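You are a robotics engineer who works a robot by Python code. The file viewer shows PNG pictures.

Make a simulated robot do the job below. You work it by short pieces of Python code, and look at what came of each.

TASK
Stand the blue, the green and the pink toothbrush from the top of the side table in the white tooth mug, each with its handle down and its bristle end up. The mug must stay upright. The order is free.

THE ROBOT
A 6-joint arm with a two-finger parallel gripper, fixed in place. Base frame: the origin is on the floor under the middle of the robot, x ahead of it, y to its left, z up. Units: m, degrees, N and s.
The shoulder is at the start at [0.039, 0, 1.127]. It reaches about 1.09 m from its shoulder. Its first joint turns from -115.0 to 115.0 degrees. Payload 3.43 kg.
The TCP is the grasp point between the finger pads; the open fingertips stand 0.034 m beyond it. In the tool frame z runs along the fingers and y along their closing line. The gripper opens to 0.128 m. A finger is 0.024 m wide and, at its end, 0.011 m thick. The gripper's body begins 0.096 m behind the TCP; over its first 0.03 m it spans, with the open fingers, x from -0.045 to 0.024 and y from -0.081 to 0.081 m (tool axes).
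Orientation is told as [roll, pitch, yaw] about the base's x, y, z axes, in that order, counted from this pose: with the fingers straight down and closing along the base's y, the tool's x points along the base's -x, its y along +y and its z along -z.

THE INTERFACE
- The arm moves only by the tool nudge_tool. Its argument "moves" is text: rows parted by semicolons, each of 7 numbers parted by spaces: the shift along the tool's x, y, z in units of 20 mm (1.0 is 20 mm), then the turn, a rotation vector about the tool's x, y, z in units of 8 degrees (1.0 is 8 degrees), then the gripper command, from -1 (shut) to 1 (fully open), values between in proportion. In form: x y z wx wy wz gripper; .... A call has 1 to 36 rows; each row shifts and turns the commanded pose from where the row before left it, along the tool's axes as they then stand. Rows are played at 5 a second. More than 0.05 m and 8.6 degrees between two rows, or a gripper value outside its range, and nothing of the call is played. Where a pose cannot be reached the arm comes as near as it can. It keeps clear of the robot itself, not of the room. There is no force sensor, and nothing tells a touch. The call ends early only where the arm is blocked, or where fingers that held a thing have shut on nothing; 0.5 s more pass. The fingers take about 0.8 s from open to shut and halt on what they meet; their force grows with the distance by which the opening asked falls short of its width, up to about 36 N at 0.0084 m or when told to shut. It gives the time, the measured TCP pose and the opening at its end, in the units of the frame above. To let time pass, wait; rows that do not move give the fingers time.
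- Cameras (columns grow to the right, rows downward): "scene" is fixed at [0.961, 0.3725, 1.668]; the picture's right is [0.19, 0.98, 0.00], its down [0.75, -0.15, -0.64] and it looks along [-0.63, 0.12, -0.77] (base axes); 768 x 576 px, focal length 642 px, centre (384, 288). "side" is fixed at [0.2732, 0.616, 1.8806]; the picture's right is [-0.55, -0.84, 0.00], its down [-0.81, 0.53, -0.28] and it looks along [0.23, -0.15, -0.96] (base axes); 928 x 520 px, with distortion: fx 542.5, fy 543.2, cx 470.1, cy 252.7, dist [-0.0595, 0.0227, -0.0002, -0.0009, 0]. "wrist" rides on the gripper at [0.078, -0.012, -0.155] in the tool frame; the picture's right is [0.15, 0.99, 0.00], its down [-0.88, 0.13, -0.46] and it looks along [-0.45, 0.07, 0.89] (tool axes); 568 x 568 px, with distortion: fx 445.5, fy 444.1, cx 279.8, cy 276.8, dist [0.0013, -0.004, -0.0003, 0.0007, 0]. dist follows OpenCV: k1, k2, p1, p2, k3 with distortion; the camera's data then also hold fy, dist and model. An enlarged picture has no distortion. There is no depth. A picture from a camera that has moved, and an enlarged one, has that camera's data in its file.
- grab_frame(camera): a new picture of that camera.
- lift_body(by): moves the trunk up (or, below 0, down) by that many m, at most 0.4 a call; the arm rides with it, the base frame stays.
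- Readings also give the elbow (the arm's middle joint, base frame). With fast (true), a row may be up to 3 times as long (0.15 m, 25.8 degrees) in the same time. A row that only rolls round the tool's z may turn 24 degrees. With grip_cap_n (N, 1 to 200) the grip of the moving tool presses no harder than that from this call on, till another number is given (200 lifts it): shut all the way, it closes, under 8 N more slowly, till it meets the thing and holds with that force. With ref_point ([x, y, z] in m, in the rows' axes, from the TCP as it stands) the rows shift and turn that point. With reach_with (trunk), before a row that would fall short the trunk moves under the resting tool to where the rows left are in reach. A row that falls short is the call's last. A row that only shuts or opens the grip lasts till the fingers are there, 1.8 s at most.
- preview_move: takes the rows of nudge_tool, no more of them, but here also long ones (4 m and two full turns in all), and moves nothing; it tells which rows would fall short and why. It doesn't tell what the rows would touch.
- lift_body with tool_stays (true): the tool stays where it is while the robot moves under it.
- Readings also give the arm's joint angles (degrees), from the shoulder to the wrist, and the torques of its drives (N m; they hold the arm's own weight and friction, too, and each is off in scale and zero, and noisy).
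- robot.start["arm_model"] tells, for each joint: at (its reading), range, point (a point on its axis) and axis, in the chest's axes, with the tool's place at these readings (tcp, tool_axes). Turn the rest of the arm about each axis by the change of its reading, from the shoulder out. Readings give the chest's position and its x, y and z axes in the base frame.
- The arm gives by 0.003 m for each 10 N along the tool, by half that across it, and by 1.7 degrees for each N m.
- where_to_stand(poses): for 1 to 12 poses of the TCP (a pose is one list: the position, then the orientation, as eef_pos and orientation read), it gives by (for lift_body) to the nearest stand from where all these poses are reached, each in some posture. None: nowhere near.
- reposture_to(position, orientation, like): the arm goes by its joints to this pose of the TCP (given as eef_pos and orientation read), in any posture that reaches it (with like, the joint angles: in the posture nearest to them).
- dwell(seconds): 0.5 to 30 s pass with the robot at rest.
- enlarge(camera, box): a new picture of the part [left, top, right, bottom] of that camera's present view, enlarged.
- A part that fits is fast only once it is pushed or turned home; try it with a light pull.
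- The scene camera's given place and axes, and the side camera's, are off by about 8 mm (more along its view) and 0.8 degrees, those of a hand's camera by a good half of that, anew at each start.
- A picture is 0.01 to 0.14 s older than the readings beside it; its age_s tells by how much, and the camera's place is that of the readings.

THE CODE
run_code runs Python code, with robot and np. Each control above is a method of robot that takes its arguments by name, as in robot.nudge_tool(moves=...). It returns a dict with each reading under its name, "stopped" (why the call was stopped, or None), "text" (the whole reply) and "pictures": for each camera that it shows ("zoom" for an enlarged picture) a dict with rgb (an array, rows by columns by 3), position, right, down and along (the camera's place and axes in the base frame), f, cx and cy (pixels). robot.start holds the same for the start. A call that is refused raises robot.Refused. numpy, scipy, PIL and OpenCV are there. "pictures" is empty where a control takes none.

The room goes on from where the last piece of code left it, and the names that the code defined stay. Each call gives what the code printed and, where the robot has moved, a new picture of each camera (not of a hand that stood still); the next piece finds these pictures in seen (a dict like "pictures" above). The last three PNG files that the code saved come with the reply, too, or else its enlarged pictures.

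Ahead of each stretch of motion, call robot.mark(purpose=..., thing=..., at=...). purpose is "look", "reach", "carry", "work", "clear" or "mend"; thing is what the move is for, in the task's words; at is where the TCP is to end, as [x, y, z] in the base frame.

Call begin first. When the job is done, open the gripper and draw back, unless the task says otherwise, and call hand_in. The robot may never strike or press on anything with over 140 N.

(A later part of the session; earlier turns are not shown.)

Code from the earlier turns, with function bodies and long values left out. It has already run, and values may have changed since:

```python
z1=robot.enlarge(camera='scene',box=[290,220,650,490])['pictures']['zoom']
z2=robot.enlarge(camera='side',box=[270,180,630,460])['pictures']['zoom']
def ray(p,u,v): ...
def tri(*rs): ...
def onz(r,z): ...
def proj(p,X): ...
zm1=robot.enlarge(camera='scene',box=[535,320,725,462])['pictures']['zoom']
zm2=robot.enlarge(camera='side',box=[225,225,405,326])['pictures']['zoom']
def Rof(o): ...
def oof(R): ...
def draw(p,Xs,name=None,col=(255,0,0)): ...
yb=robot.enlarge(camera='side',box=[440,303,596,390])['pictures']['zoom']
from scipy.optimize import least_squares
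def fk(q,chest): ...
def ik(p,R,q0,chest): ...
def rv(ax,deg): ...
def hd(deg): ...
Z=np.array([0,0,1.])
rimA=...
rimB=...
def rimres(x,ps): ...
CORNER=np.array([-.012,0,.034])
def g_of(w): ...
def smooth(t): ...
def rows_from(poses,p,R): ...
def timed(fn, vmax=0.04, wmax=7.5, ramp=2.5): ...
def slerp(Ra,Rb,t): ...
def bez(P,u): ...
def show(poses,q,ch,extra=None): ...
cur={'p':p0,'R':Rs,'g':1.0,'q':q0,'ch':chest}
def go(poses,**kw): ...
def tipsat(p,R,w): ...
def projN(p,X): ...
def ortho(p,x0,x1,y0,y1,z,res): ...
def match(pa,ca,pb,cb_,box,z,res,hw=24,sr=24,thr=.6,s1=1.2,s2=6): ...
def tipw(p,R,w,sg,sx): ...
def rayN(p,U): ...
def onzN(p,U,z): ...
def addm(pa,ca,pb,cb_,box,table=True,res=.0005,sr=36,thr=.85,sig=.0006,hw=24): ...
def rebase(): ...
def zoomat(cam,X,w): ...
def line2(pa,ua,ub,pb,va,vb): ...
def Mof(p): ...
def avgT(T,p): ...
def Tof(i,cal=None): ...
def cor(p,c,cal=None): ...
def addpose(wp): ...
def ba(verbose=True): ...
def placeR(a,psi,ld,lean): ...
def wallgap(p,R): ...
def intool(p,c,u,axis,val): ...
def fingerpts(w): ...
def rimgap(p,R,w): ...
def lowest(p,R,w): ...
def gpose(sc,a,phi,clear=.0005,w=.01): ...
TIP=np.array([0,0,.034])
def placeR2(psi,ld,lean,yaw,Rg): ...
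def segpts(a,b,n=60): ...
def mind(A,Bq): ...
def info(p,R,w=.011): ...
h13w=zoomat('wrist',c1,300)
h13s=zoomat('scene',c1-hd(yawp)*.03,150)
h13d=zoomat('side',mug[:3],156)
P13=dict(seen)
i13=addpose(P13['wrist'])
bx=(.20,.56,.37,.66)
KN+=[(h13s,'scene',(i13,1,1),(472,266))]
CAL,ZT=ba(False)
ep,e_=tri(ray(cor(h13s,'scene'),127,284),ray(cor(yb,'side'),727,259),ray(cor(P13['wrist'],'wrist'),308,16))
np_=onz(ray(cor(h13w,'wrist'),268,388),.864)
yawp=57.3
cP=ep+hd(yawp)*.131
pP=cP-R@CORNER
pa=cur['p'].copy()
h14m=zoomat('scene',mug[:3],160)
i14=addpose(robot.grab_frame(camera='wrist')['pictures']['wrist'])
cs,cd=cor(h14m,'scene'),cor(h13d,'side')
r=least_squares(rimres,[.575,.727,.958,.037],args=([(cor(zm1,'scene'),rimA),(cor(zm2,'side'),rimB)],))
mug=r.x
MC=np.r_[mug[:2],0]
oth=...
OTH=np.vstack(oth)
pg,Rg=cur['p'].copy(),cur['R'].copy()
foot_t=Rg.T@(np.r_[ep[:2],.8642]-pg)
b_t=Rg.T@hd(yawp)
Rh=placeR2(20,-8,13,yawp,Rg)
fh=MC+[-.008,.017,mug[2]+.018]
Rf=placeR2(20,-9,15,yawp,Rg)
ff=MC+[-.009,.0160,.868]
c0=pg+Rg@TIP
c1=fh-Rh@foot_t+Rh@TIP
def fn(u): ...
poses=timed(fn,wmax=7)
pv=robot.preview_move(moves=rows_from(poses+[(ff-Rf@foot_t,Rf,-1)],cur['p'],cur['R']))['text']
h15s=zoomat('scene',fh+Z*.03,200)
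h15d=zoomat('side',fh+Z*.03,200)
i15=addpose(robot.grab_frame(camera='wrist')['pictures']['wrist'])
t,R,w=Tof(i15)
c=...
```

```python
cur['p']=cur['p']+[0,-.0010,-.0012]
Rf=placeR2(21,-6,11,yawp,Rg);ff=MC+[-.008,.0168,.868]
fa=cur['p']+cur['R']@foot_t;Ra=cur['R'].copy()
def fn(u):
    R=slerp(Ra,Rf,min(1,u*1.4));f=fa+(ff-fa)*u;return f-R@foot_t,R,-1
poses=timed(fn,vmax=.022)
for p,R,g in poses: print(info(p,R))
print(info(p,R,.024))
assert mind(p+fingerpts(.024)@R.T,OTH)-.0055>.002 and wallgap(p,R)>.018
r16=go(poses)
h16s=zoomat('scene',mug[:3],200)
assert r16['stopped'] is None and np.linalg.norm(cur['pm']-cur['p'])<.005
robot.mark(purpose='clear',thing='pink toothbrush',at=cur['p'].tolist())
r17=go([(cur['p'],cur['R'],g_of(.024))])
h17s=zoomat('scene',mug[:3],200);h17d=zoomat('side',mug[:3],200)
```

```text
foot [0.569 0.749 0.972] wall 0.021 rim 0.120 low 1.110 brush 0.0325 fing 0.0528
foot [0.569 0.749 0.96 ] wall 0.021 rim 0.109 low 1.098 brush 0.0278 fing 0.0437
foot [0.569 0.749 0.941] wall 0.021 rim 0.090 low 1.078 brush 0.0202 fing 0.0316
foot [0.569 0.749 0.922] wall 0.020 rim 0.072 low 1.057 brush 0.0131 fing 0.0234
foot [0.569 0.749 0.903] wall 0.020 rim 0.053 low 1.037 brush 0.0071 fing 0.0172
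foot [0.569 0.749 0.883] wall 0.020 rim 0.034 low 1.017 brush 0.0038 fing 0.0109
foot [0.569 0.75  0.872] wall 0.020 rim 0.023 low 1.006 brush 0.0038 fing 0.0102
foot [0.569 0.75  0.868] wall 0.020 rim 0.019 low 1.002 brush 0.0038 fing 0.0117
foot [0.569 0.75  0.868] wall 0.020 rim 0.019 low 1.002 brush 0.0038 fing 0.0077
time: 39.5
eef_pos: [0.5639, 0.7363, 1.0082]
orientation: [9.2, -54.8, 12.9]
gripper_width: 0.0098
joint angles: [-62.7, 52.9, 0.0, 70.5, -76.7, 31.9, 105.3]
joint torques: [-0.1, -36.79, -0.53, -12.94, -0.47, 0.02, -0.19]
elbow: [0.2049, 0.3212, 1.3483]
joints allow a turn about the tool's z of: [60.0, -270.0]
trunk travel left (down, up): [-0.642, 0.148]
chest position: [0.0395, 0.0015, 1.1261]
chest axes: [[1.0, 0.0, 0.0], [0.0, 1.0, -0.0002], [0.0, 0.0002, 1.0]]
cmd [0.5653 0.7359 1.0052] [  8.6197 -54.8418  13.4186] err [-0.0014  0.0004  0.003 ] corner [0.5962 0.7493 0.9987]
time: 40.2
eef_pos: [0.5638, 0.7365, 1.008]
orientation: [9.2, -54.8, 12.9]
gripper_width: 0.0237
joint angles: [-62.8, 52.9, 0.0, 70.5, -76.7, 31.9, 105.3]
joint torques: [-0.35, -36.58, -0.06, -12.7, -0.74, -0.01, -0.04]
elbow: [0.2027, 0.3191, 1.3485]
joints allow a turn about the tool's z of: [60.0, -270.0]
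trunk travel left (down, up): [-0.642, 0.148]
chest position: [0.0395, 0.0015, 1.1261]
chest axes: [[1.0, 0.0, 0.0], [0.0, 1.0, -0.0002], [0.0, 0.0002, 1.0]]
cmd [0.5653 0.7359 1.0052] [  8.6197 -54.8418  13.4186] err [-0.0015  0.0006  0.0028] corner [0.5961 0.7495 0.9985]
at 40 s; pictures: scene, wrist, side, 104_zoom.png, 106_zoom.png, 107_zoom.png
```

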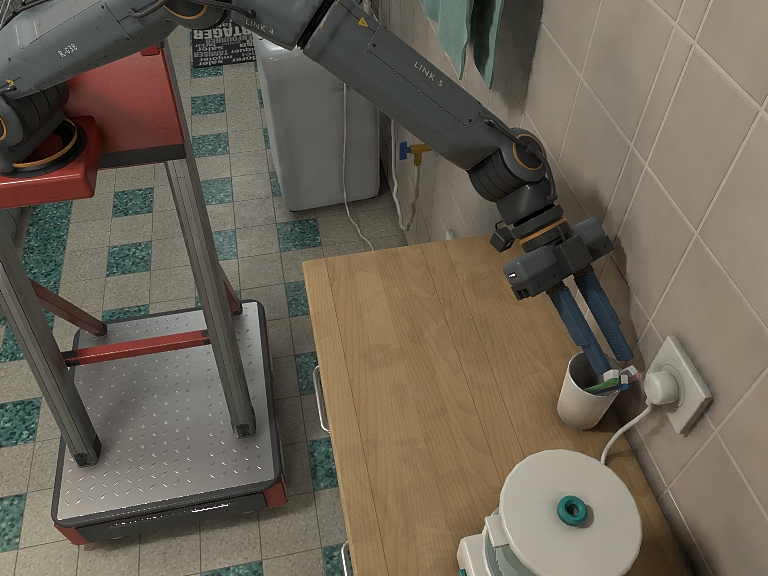

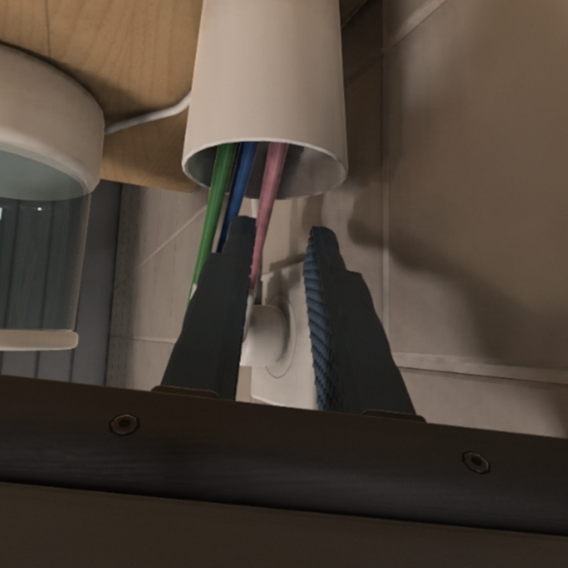

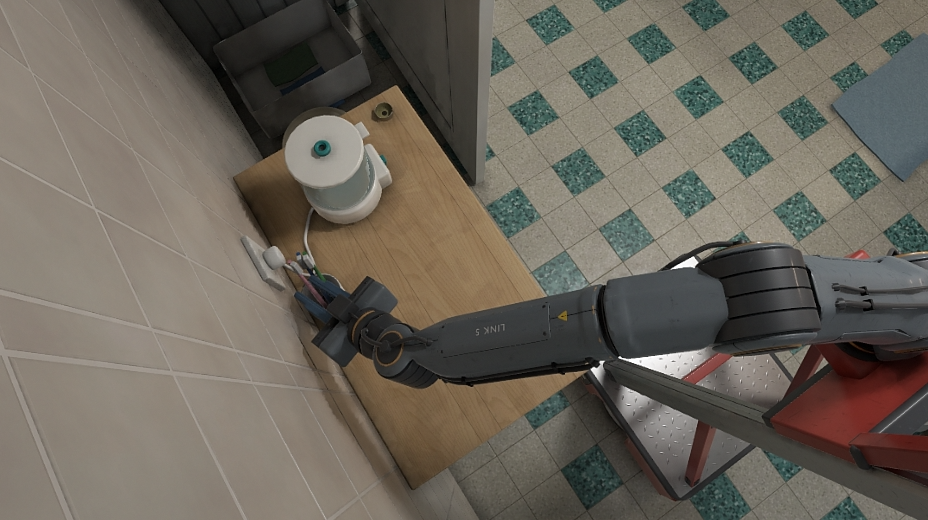

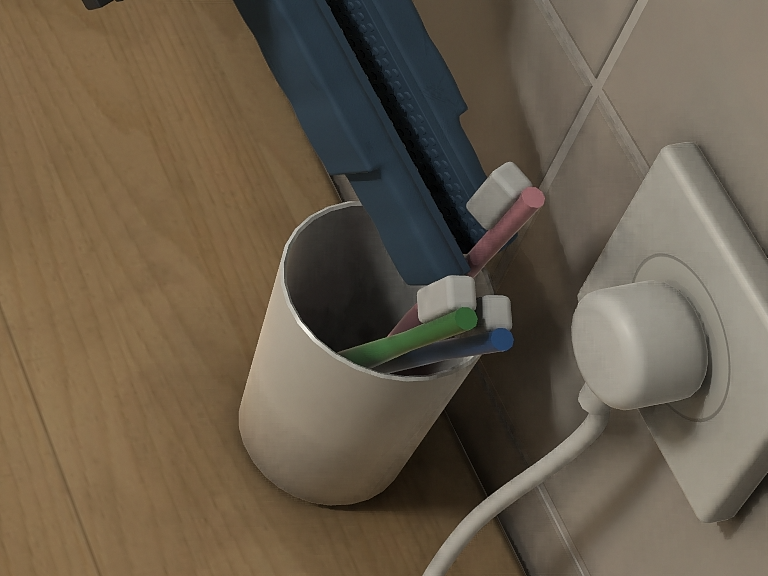

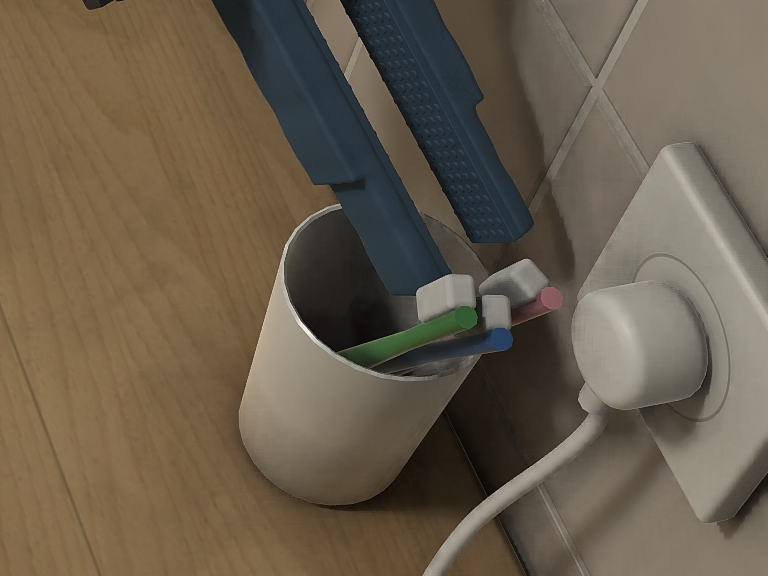

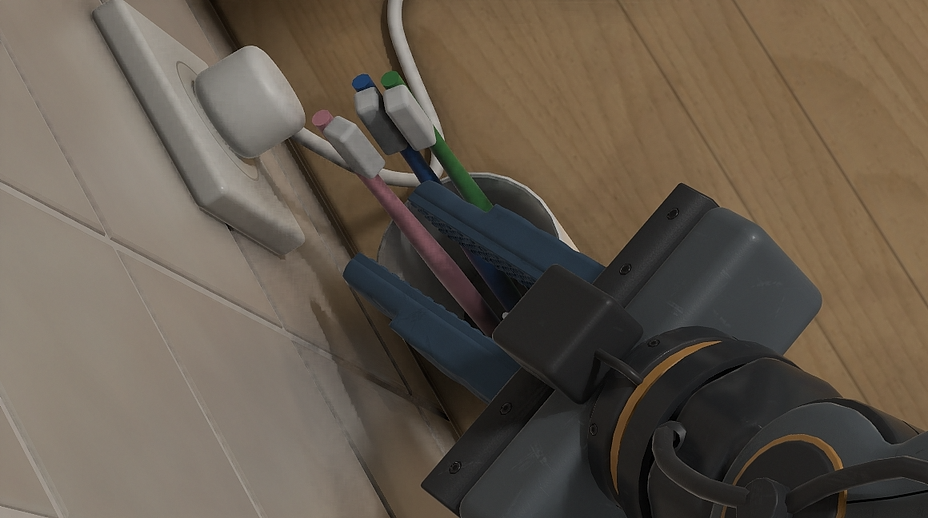

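```python
pa,Ra=cur['p'].copy(),cur['R'].copy();pe=pa-Ra[:,2]*.15+[0,-.06,.03]
def fn(u): return bez([pa,pa-Ra[:,2]*.09,pe],u),Ra,g_of(.024+.104*smooth((u-.5)/.45))
poses=timed(fn,vmax=.035);show(poses,cur['q'],cur['ch'],lambda p,R:'wall %.3f'%wallgap(p,R))
robot.mark(purpose='clear',thing='pink toothbrush',at=pe.tolist())
r18=go(poses)
f1=zoomat('scene',mug[:3],170);f2=zoomat('side',mug[:3]+[.01,0,.01],180)
print(projN(cor(f1,'scene'),mug[:3]),projN(cor(f2,'side'),mug[:3]))
```

```text
[0.593 0.747 0.999] [  9. -55.  13.] -0.62 [-63.  52.  72. -77.  32. 106.]  wall 0.022
[0.58  0.74  1.009] [  9. -55.  13.] -0.62 [-64.  50.  75. -78.  32. 107.]  wall 0.029
[0.56  0.727 1.027] [  9. -55.  13.] -0.62 [-65.  46.  79. -79.  33. 109.]  wall 0.042
[0.541 0.712 1.045] [  9. -55.  13.] -0.62 [-65.  42.  84. -80.  34. 111.]  wall 0.057
[0.524 0.694 1.062] [  9. -55.  13.] -0.40 [-66.  38.  89. -80.  34. 112.]  wall 0.074
[0.509 0.676 1.08 ] [  9. -55.  13.] 0.33 [-67.  34.  93. -81.  34. 112.]  wall 0.093
[0.495 0.656 1.097] [  9. -55.  13.] 0.92 [-67.  30.  97. -81.  35. 113.]  wall 0.113
[0.487 0.643 1.108] [  9. -55.  13.] 1.00 [-67.  27. 100. -80.  35. 113.]  wall 0.126
[0.485 0.639 1.111] [  9. -55.  13.] 1.00 [-67.  27. 100. -80.  35. 113.]  wall 0.130
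time: 42.5
eef_pos: [0.4502, 0.6248, 1.122]
orientation: [9.0, -54.8, 12.9]
gripper_width: 0.1279
joint angles: [-67.7, 26.6, 0.0, 100.3, -80.1, 35.3, 112.9]
joint torques: [-0.89, -25.99, -0.62, -12.41, -0.56, 0.38, -0.15]
elbow: [0.1257, 0.2093, 1.4834]
joints allow a turn about the tool's z of: [60.0, -280.0]
trunk travel left (down, up): [-0.642, 0.148]
chest position: [0.0395, 0.0015, 1.1261]
chest axes: [[1.0, 0.0, 0.0], [0.0, 1.0, -0.0002], [0.0, 0.0002, 1.0]]
cmd [0.4526 0.6259 1.1206] [  8.6197 -54.8418  13.4186] err [-0.0024 -0.0011  0.0014] corner [0.4825 0.6377 1.1124]
[385.7259 290.624 ] [491.6178 292.5046]
at 42 s; pictures: scene, wrist, side, 110_zoom.png, 111_zoom.png
```

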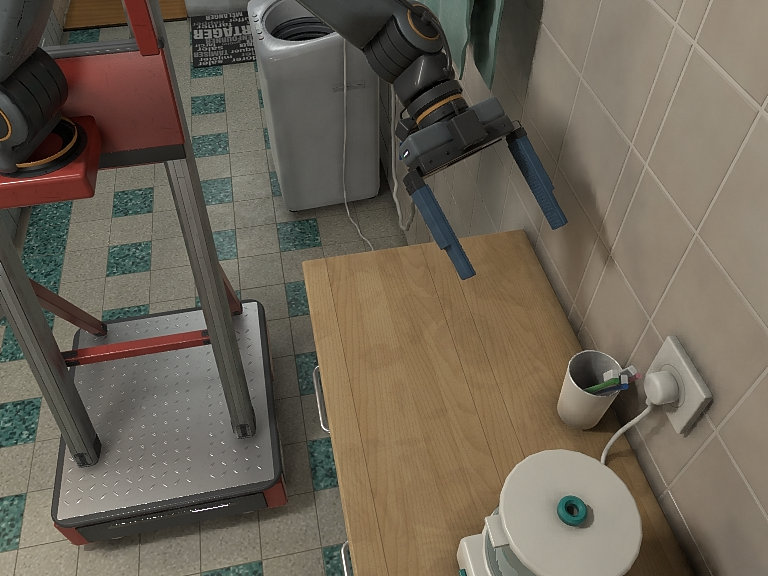

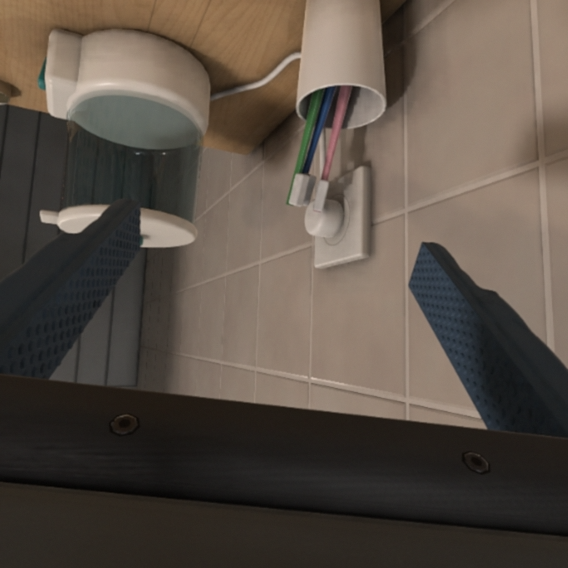

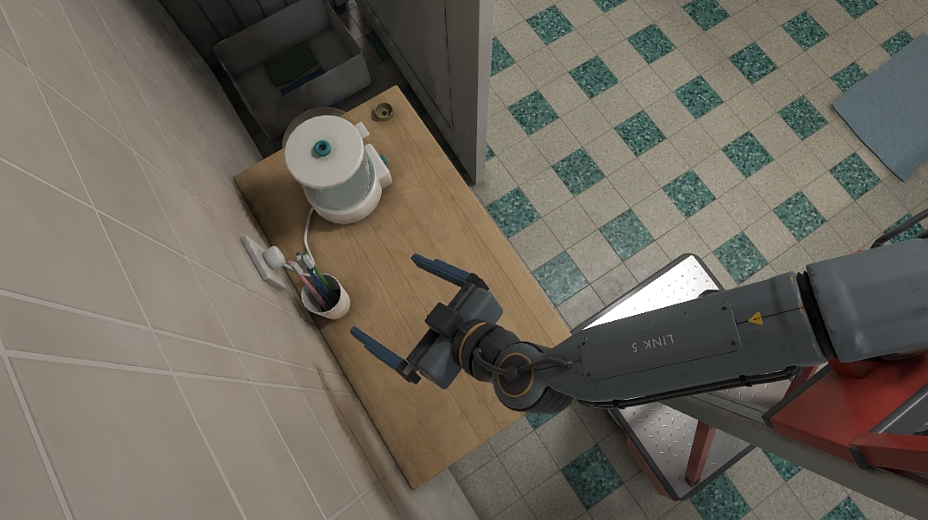

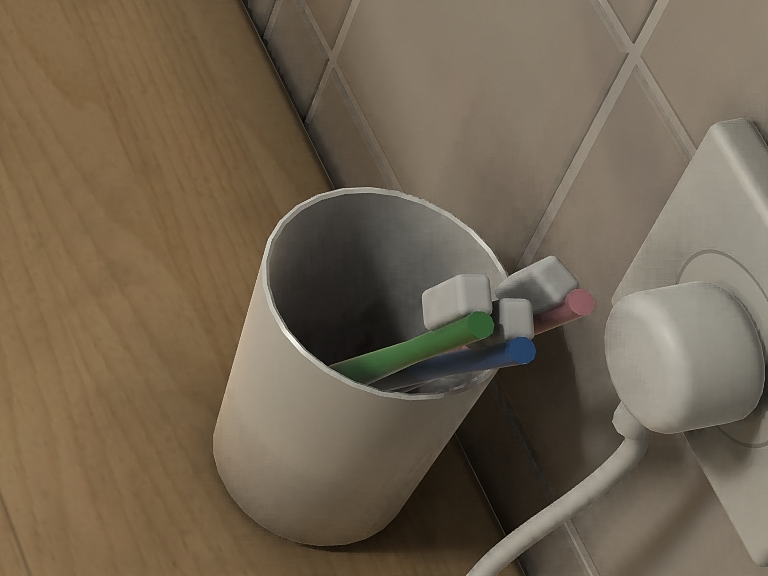

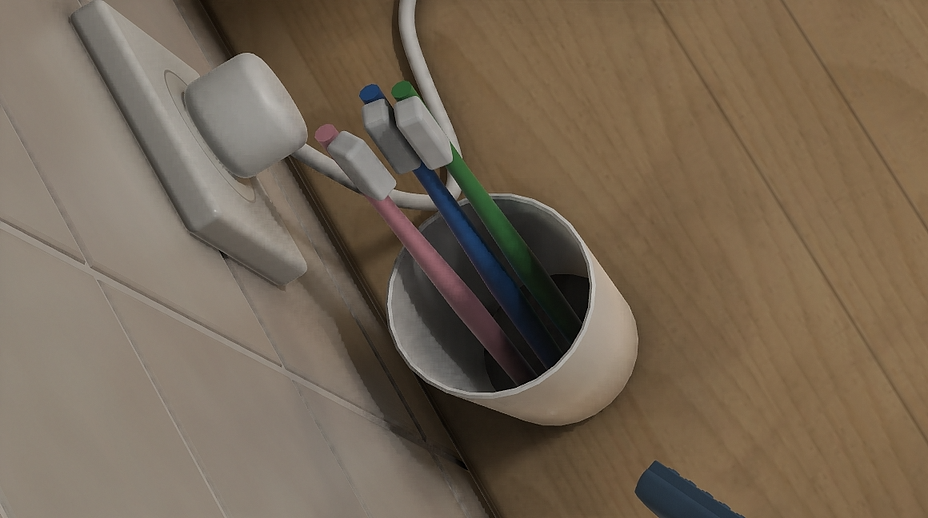

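```python
for k,a,b,c_,d in(('pink',(581,302),(326,131),(551,298),(321,118)),('blue',(522,350),(370,92),(502,339),(361,81)),('green',(480,324),(403,89),(466,317),(391,78))):
    X=tri(ray(cor(f1,'scene'),*a),ray(cor(f2,'side'),*b))[0];Y=tri(ray(cor(h17s,'scene'),*c_),ray(cor(h17d,'side'),*d))[0];print(k,X-MC,'shift',np.linalg.norm(X-Y).round(4))
r=least_squares(rimres,mug,args=([(cor(f1,'scene'),[(263,262),(355,187),(435,399),(300,205),(290,340),(470,228)]),(cor(f2,'side'),[(388,305),(495,193),(596,290),(490,399),(560,212),(560,365),(410,362)])],));print('mug rim change',r.x-mug)
```

```text
pink [0.0524 0.0107 1.0305] shift 0.0009
blue [ 0.0591 -0.0065  1.0235] shift 0.0002
green [ 0.0522 -0.0164  1.0283] shift 0.0002
mug rim change [-0.0002  0.0004 -0.0001 -0.    ]
at 42 s; pictures: none, as the robot has not moved
```

Request:
hand_in()

```text
Handed in.
```

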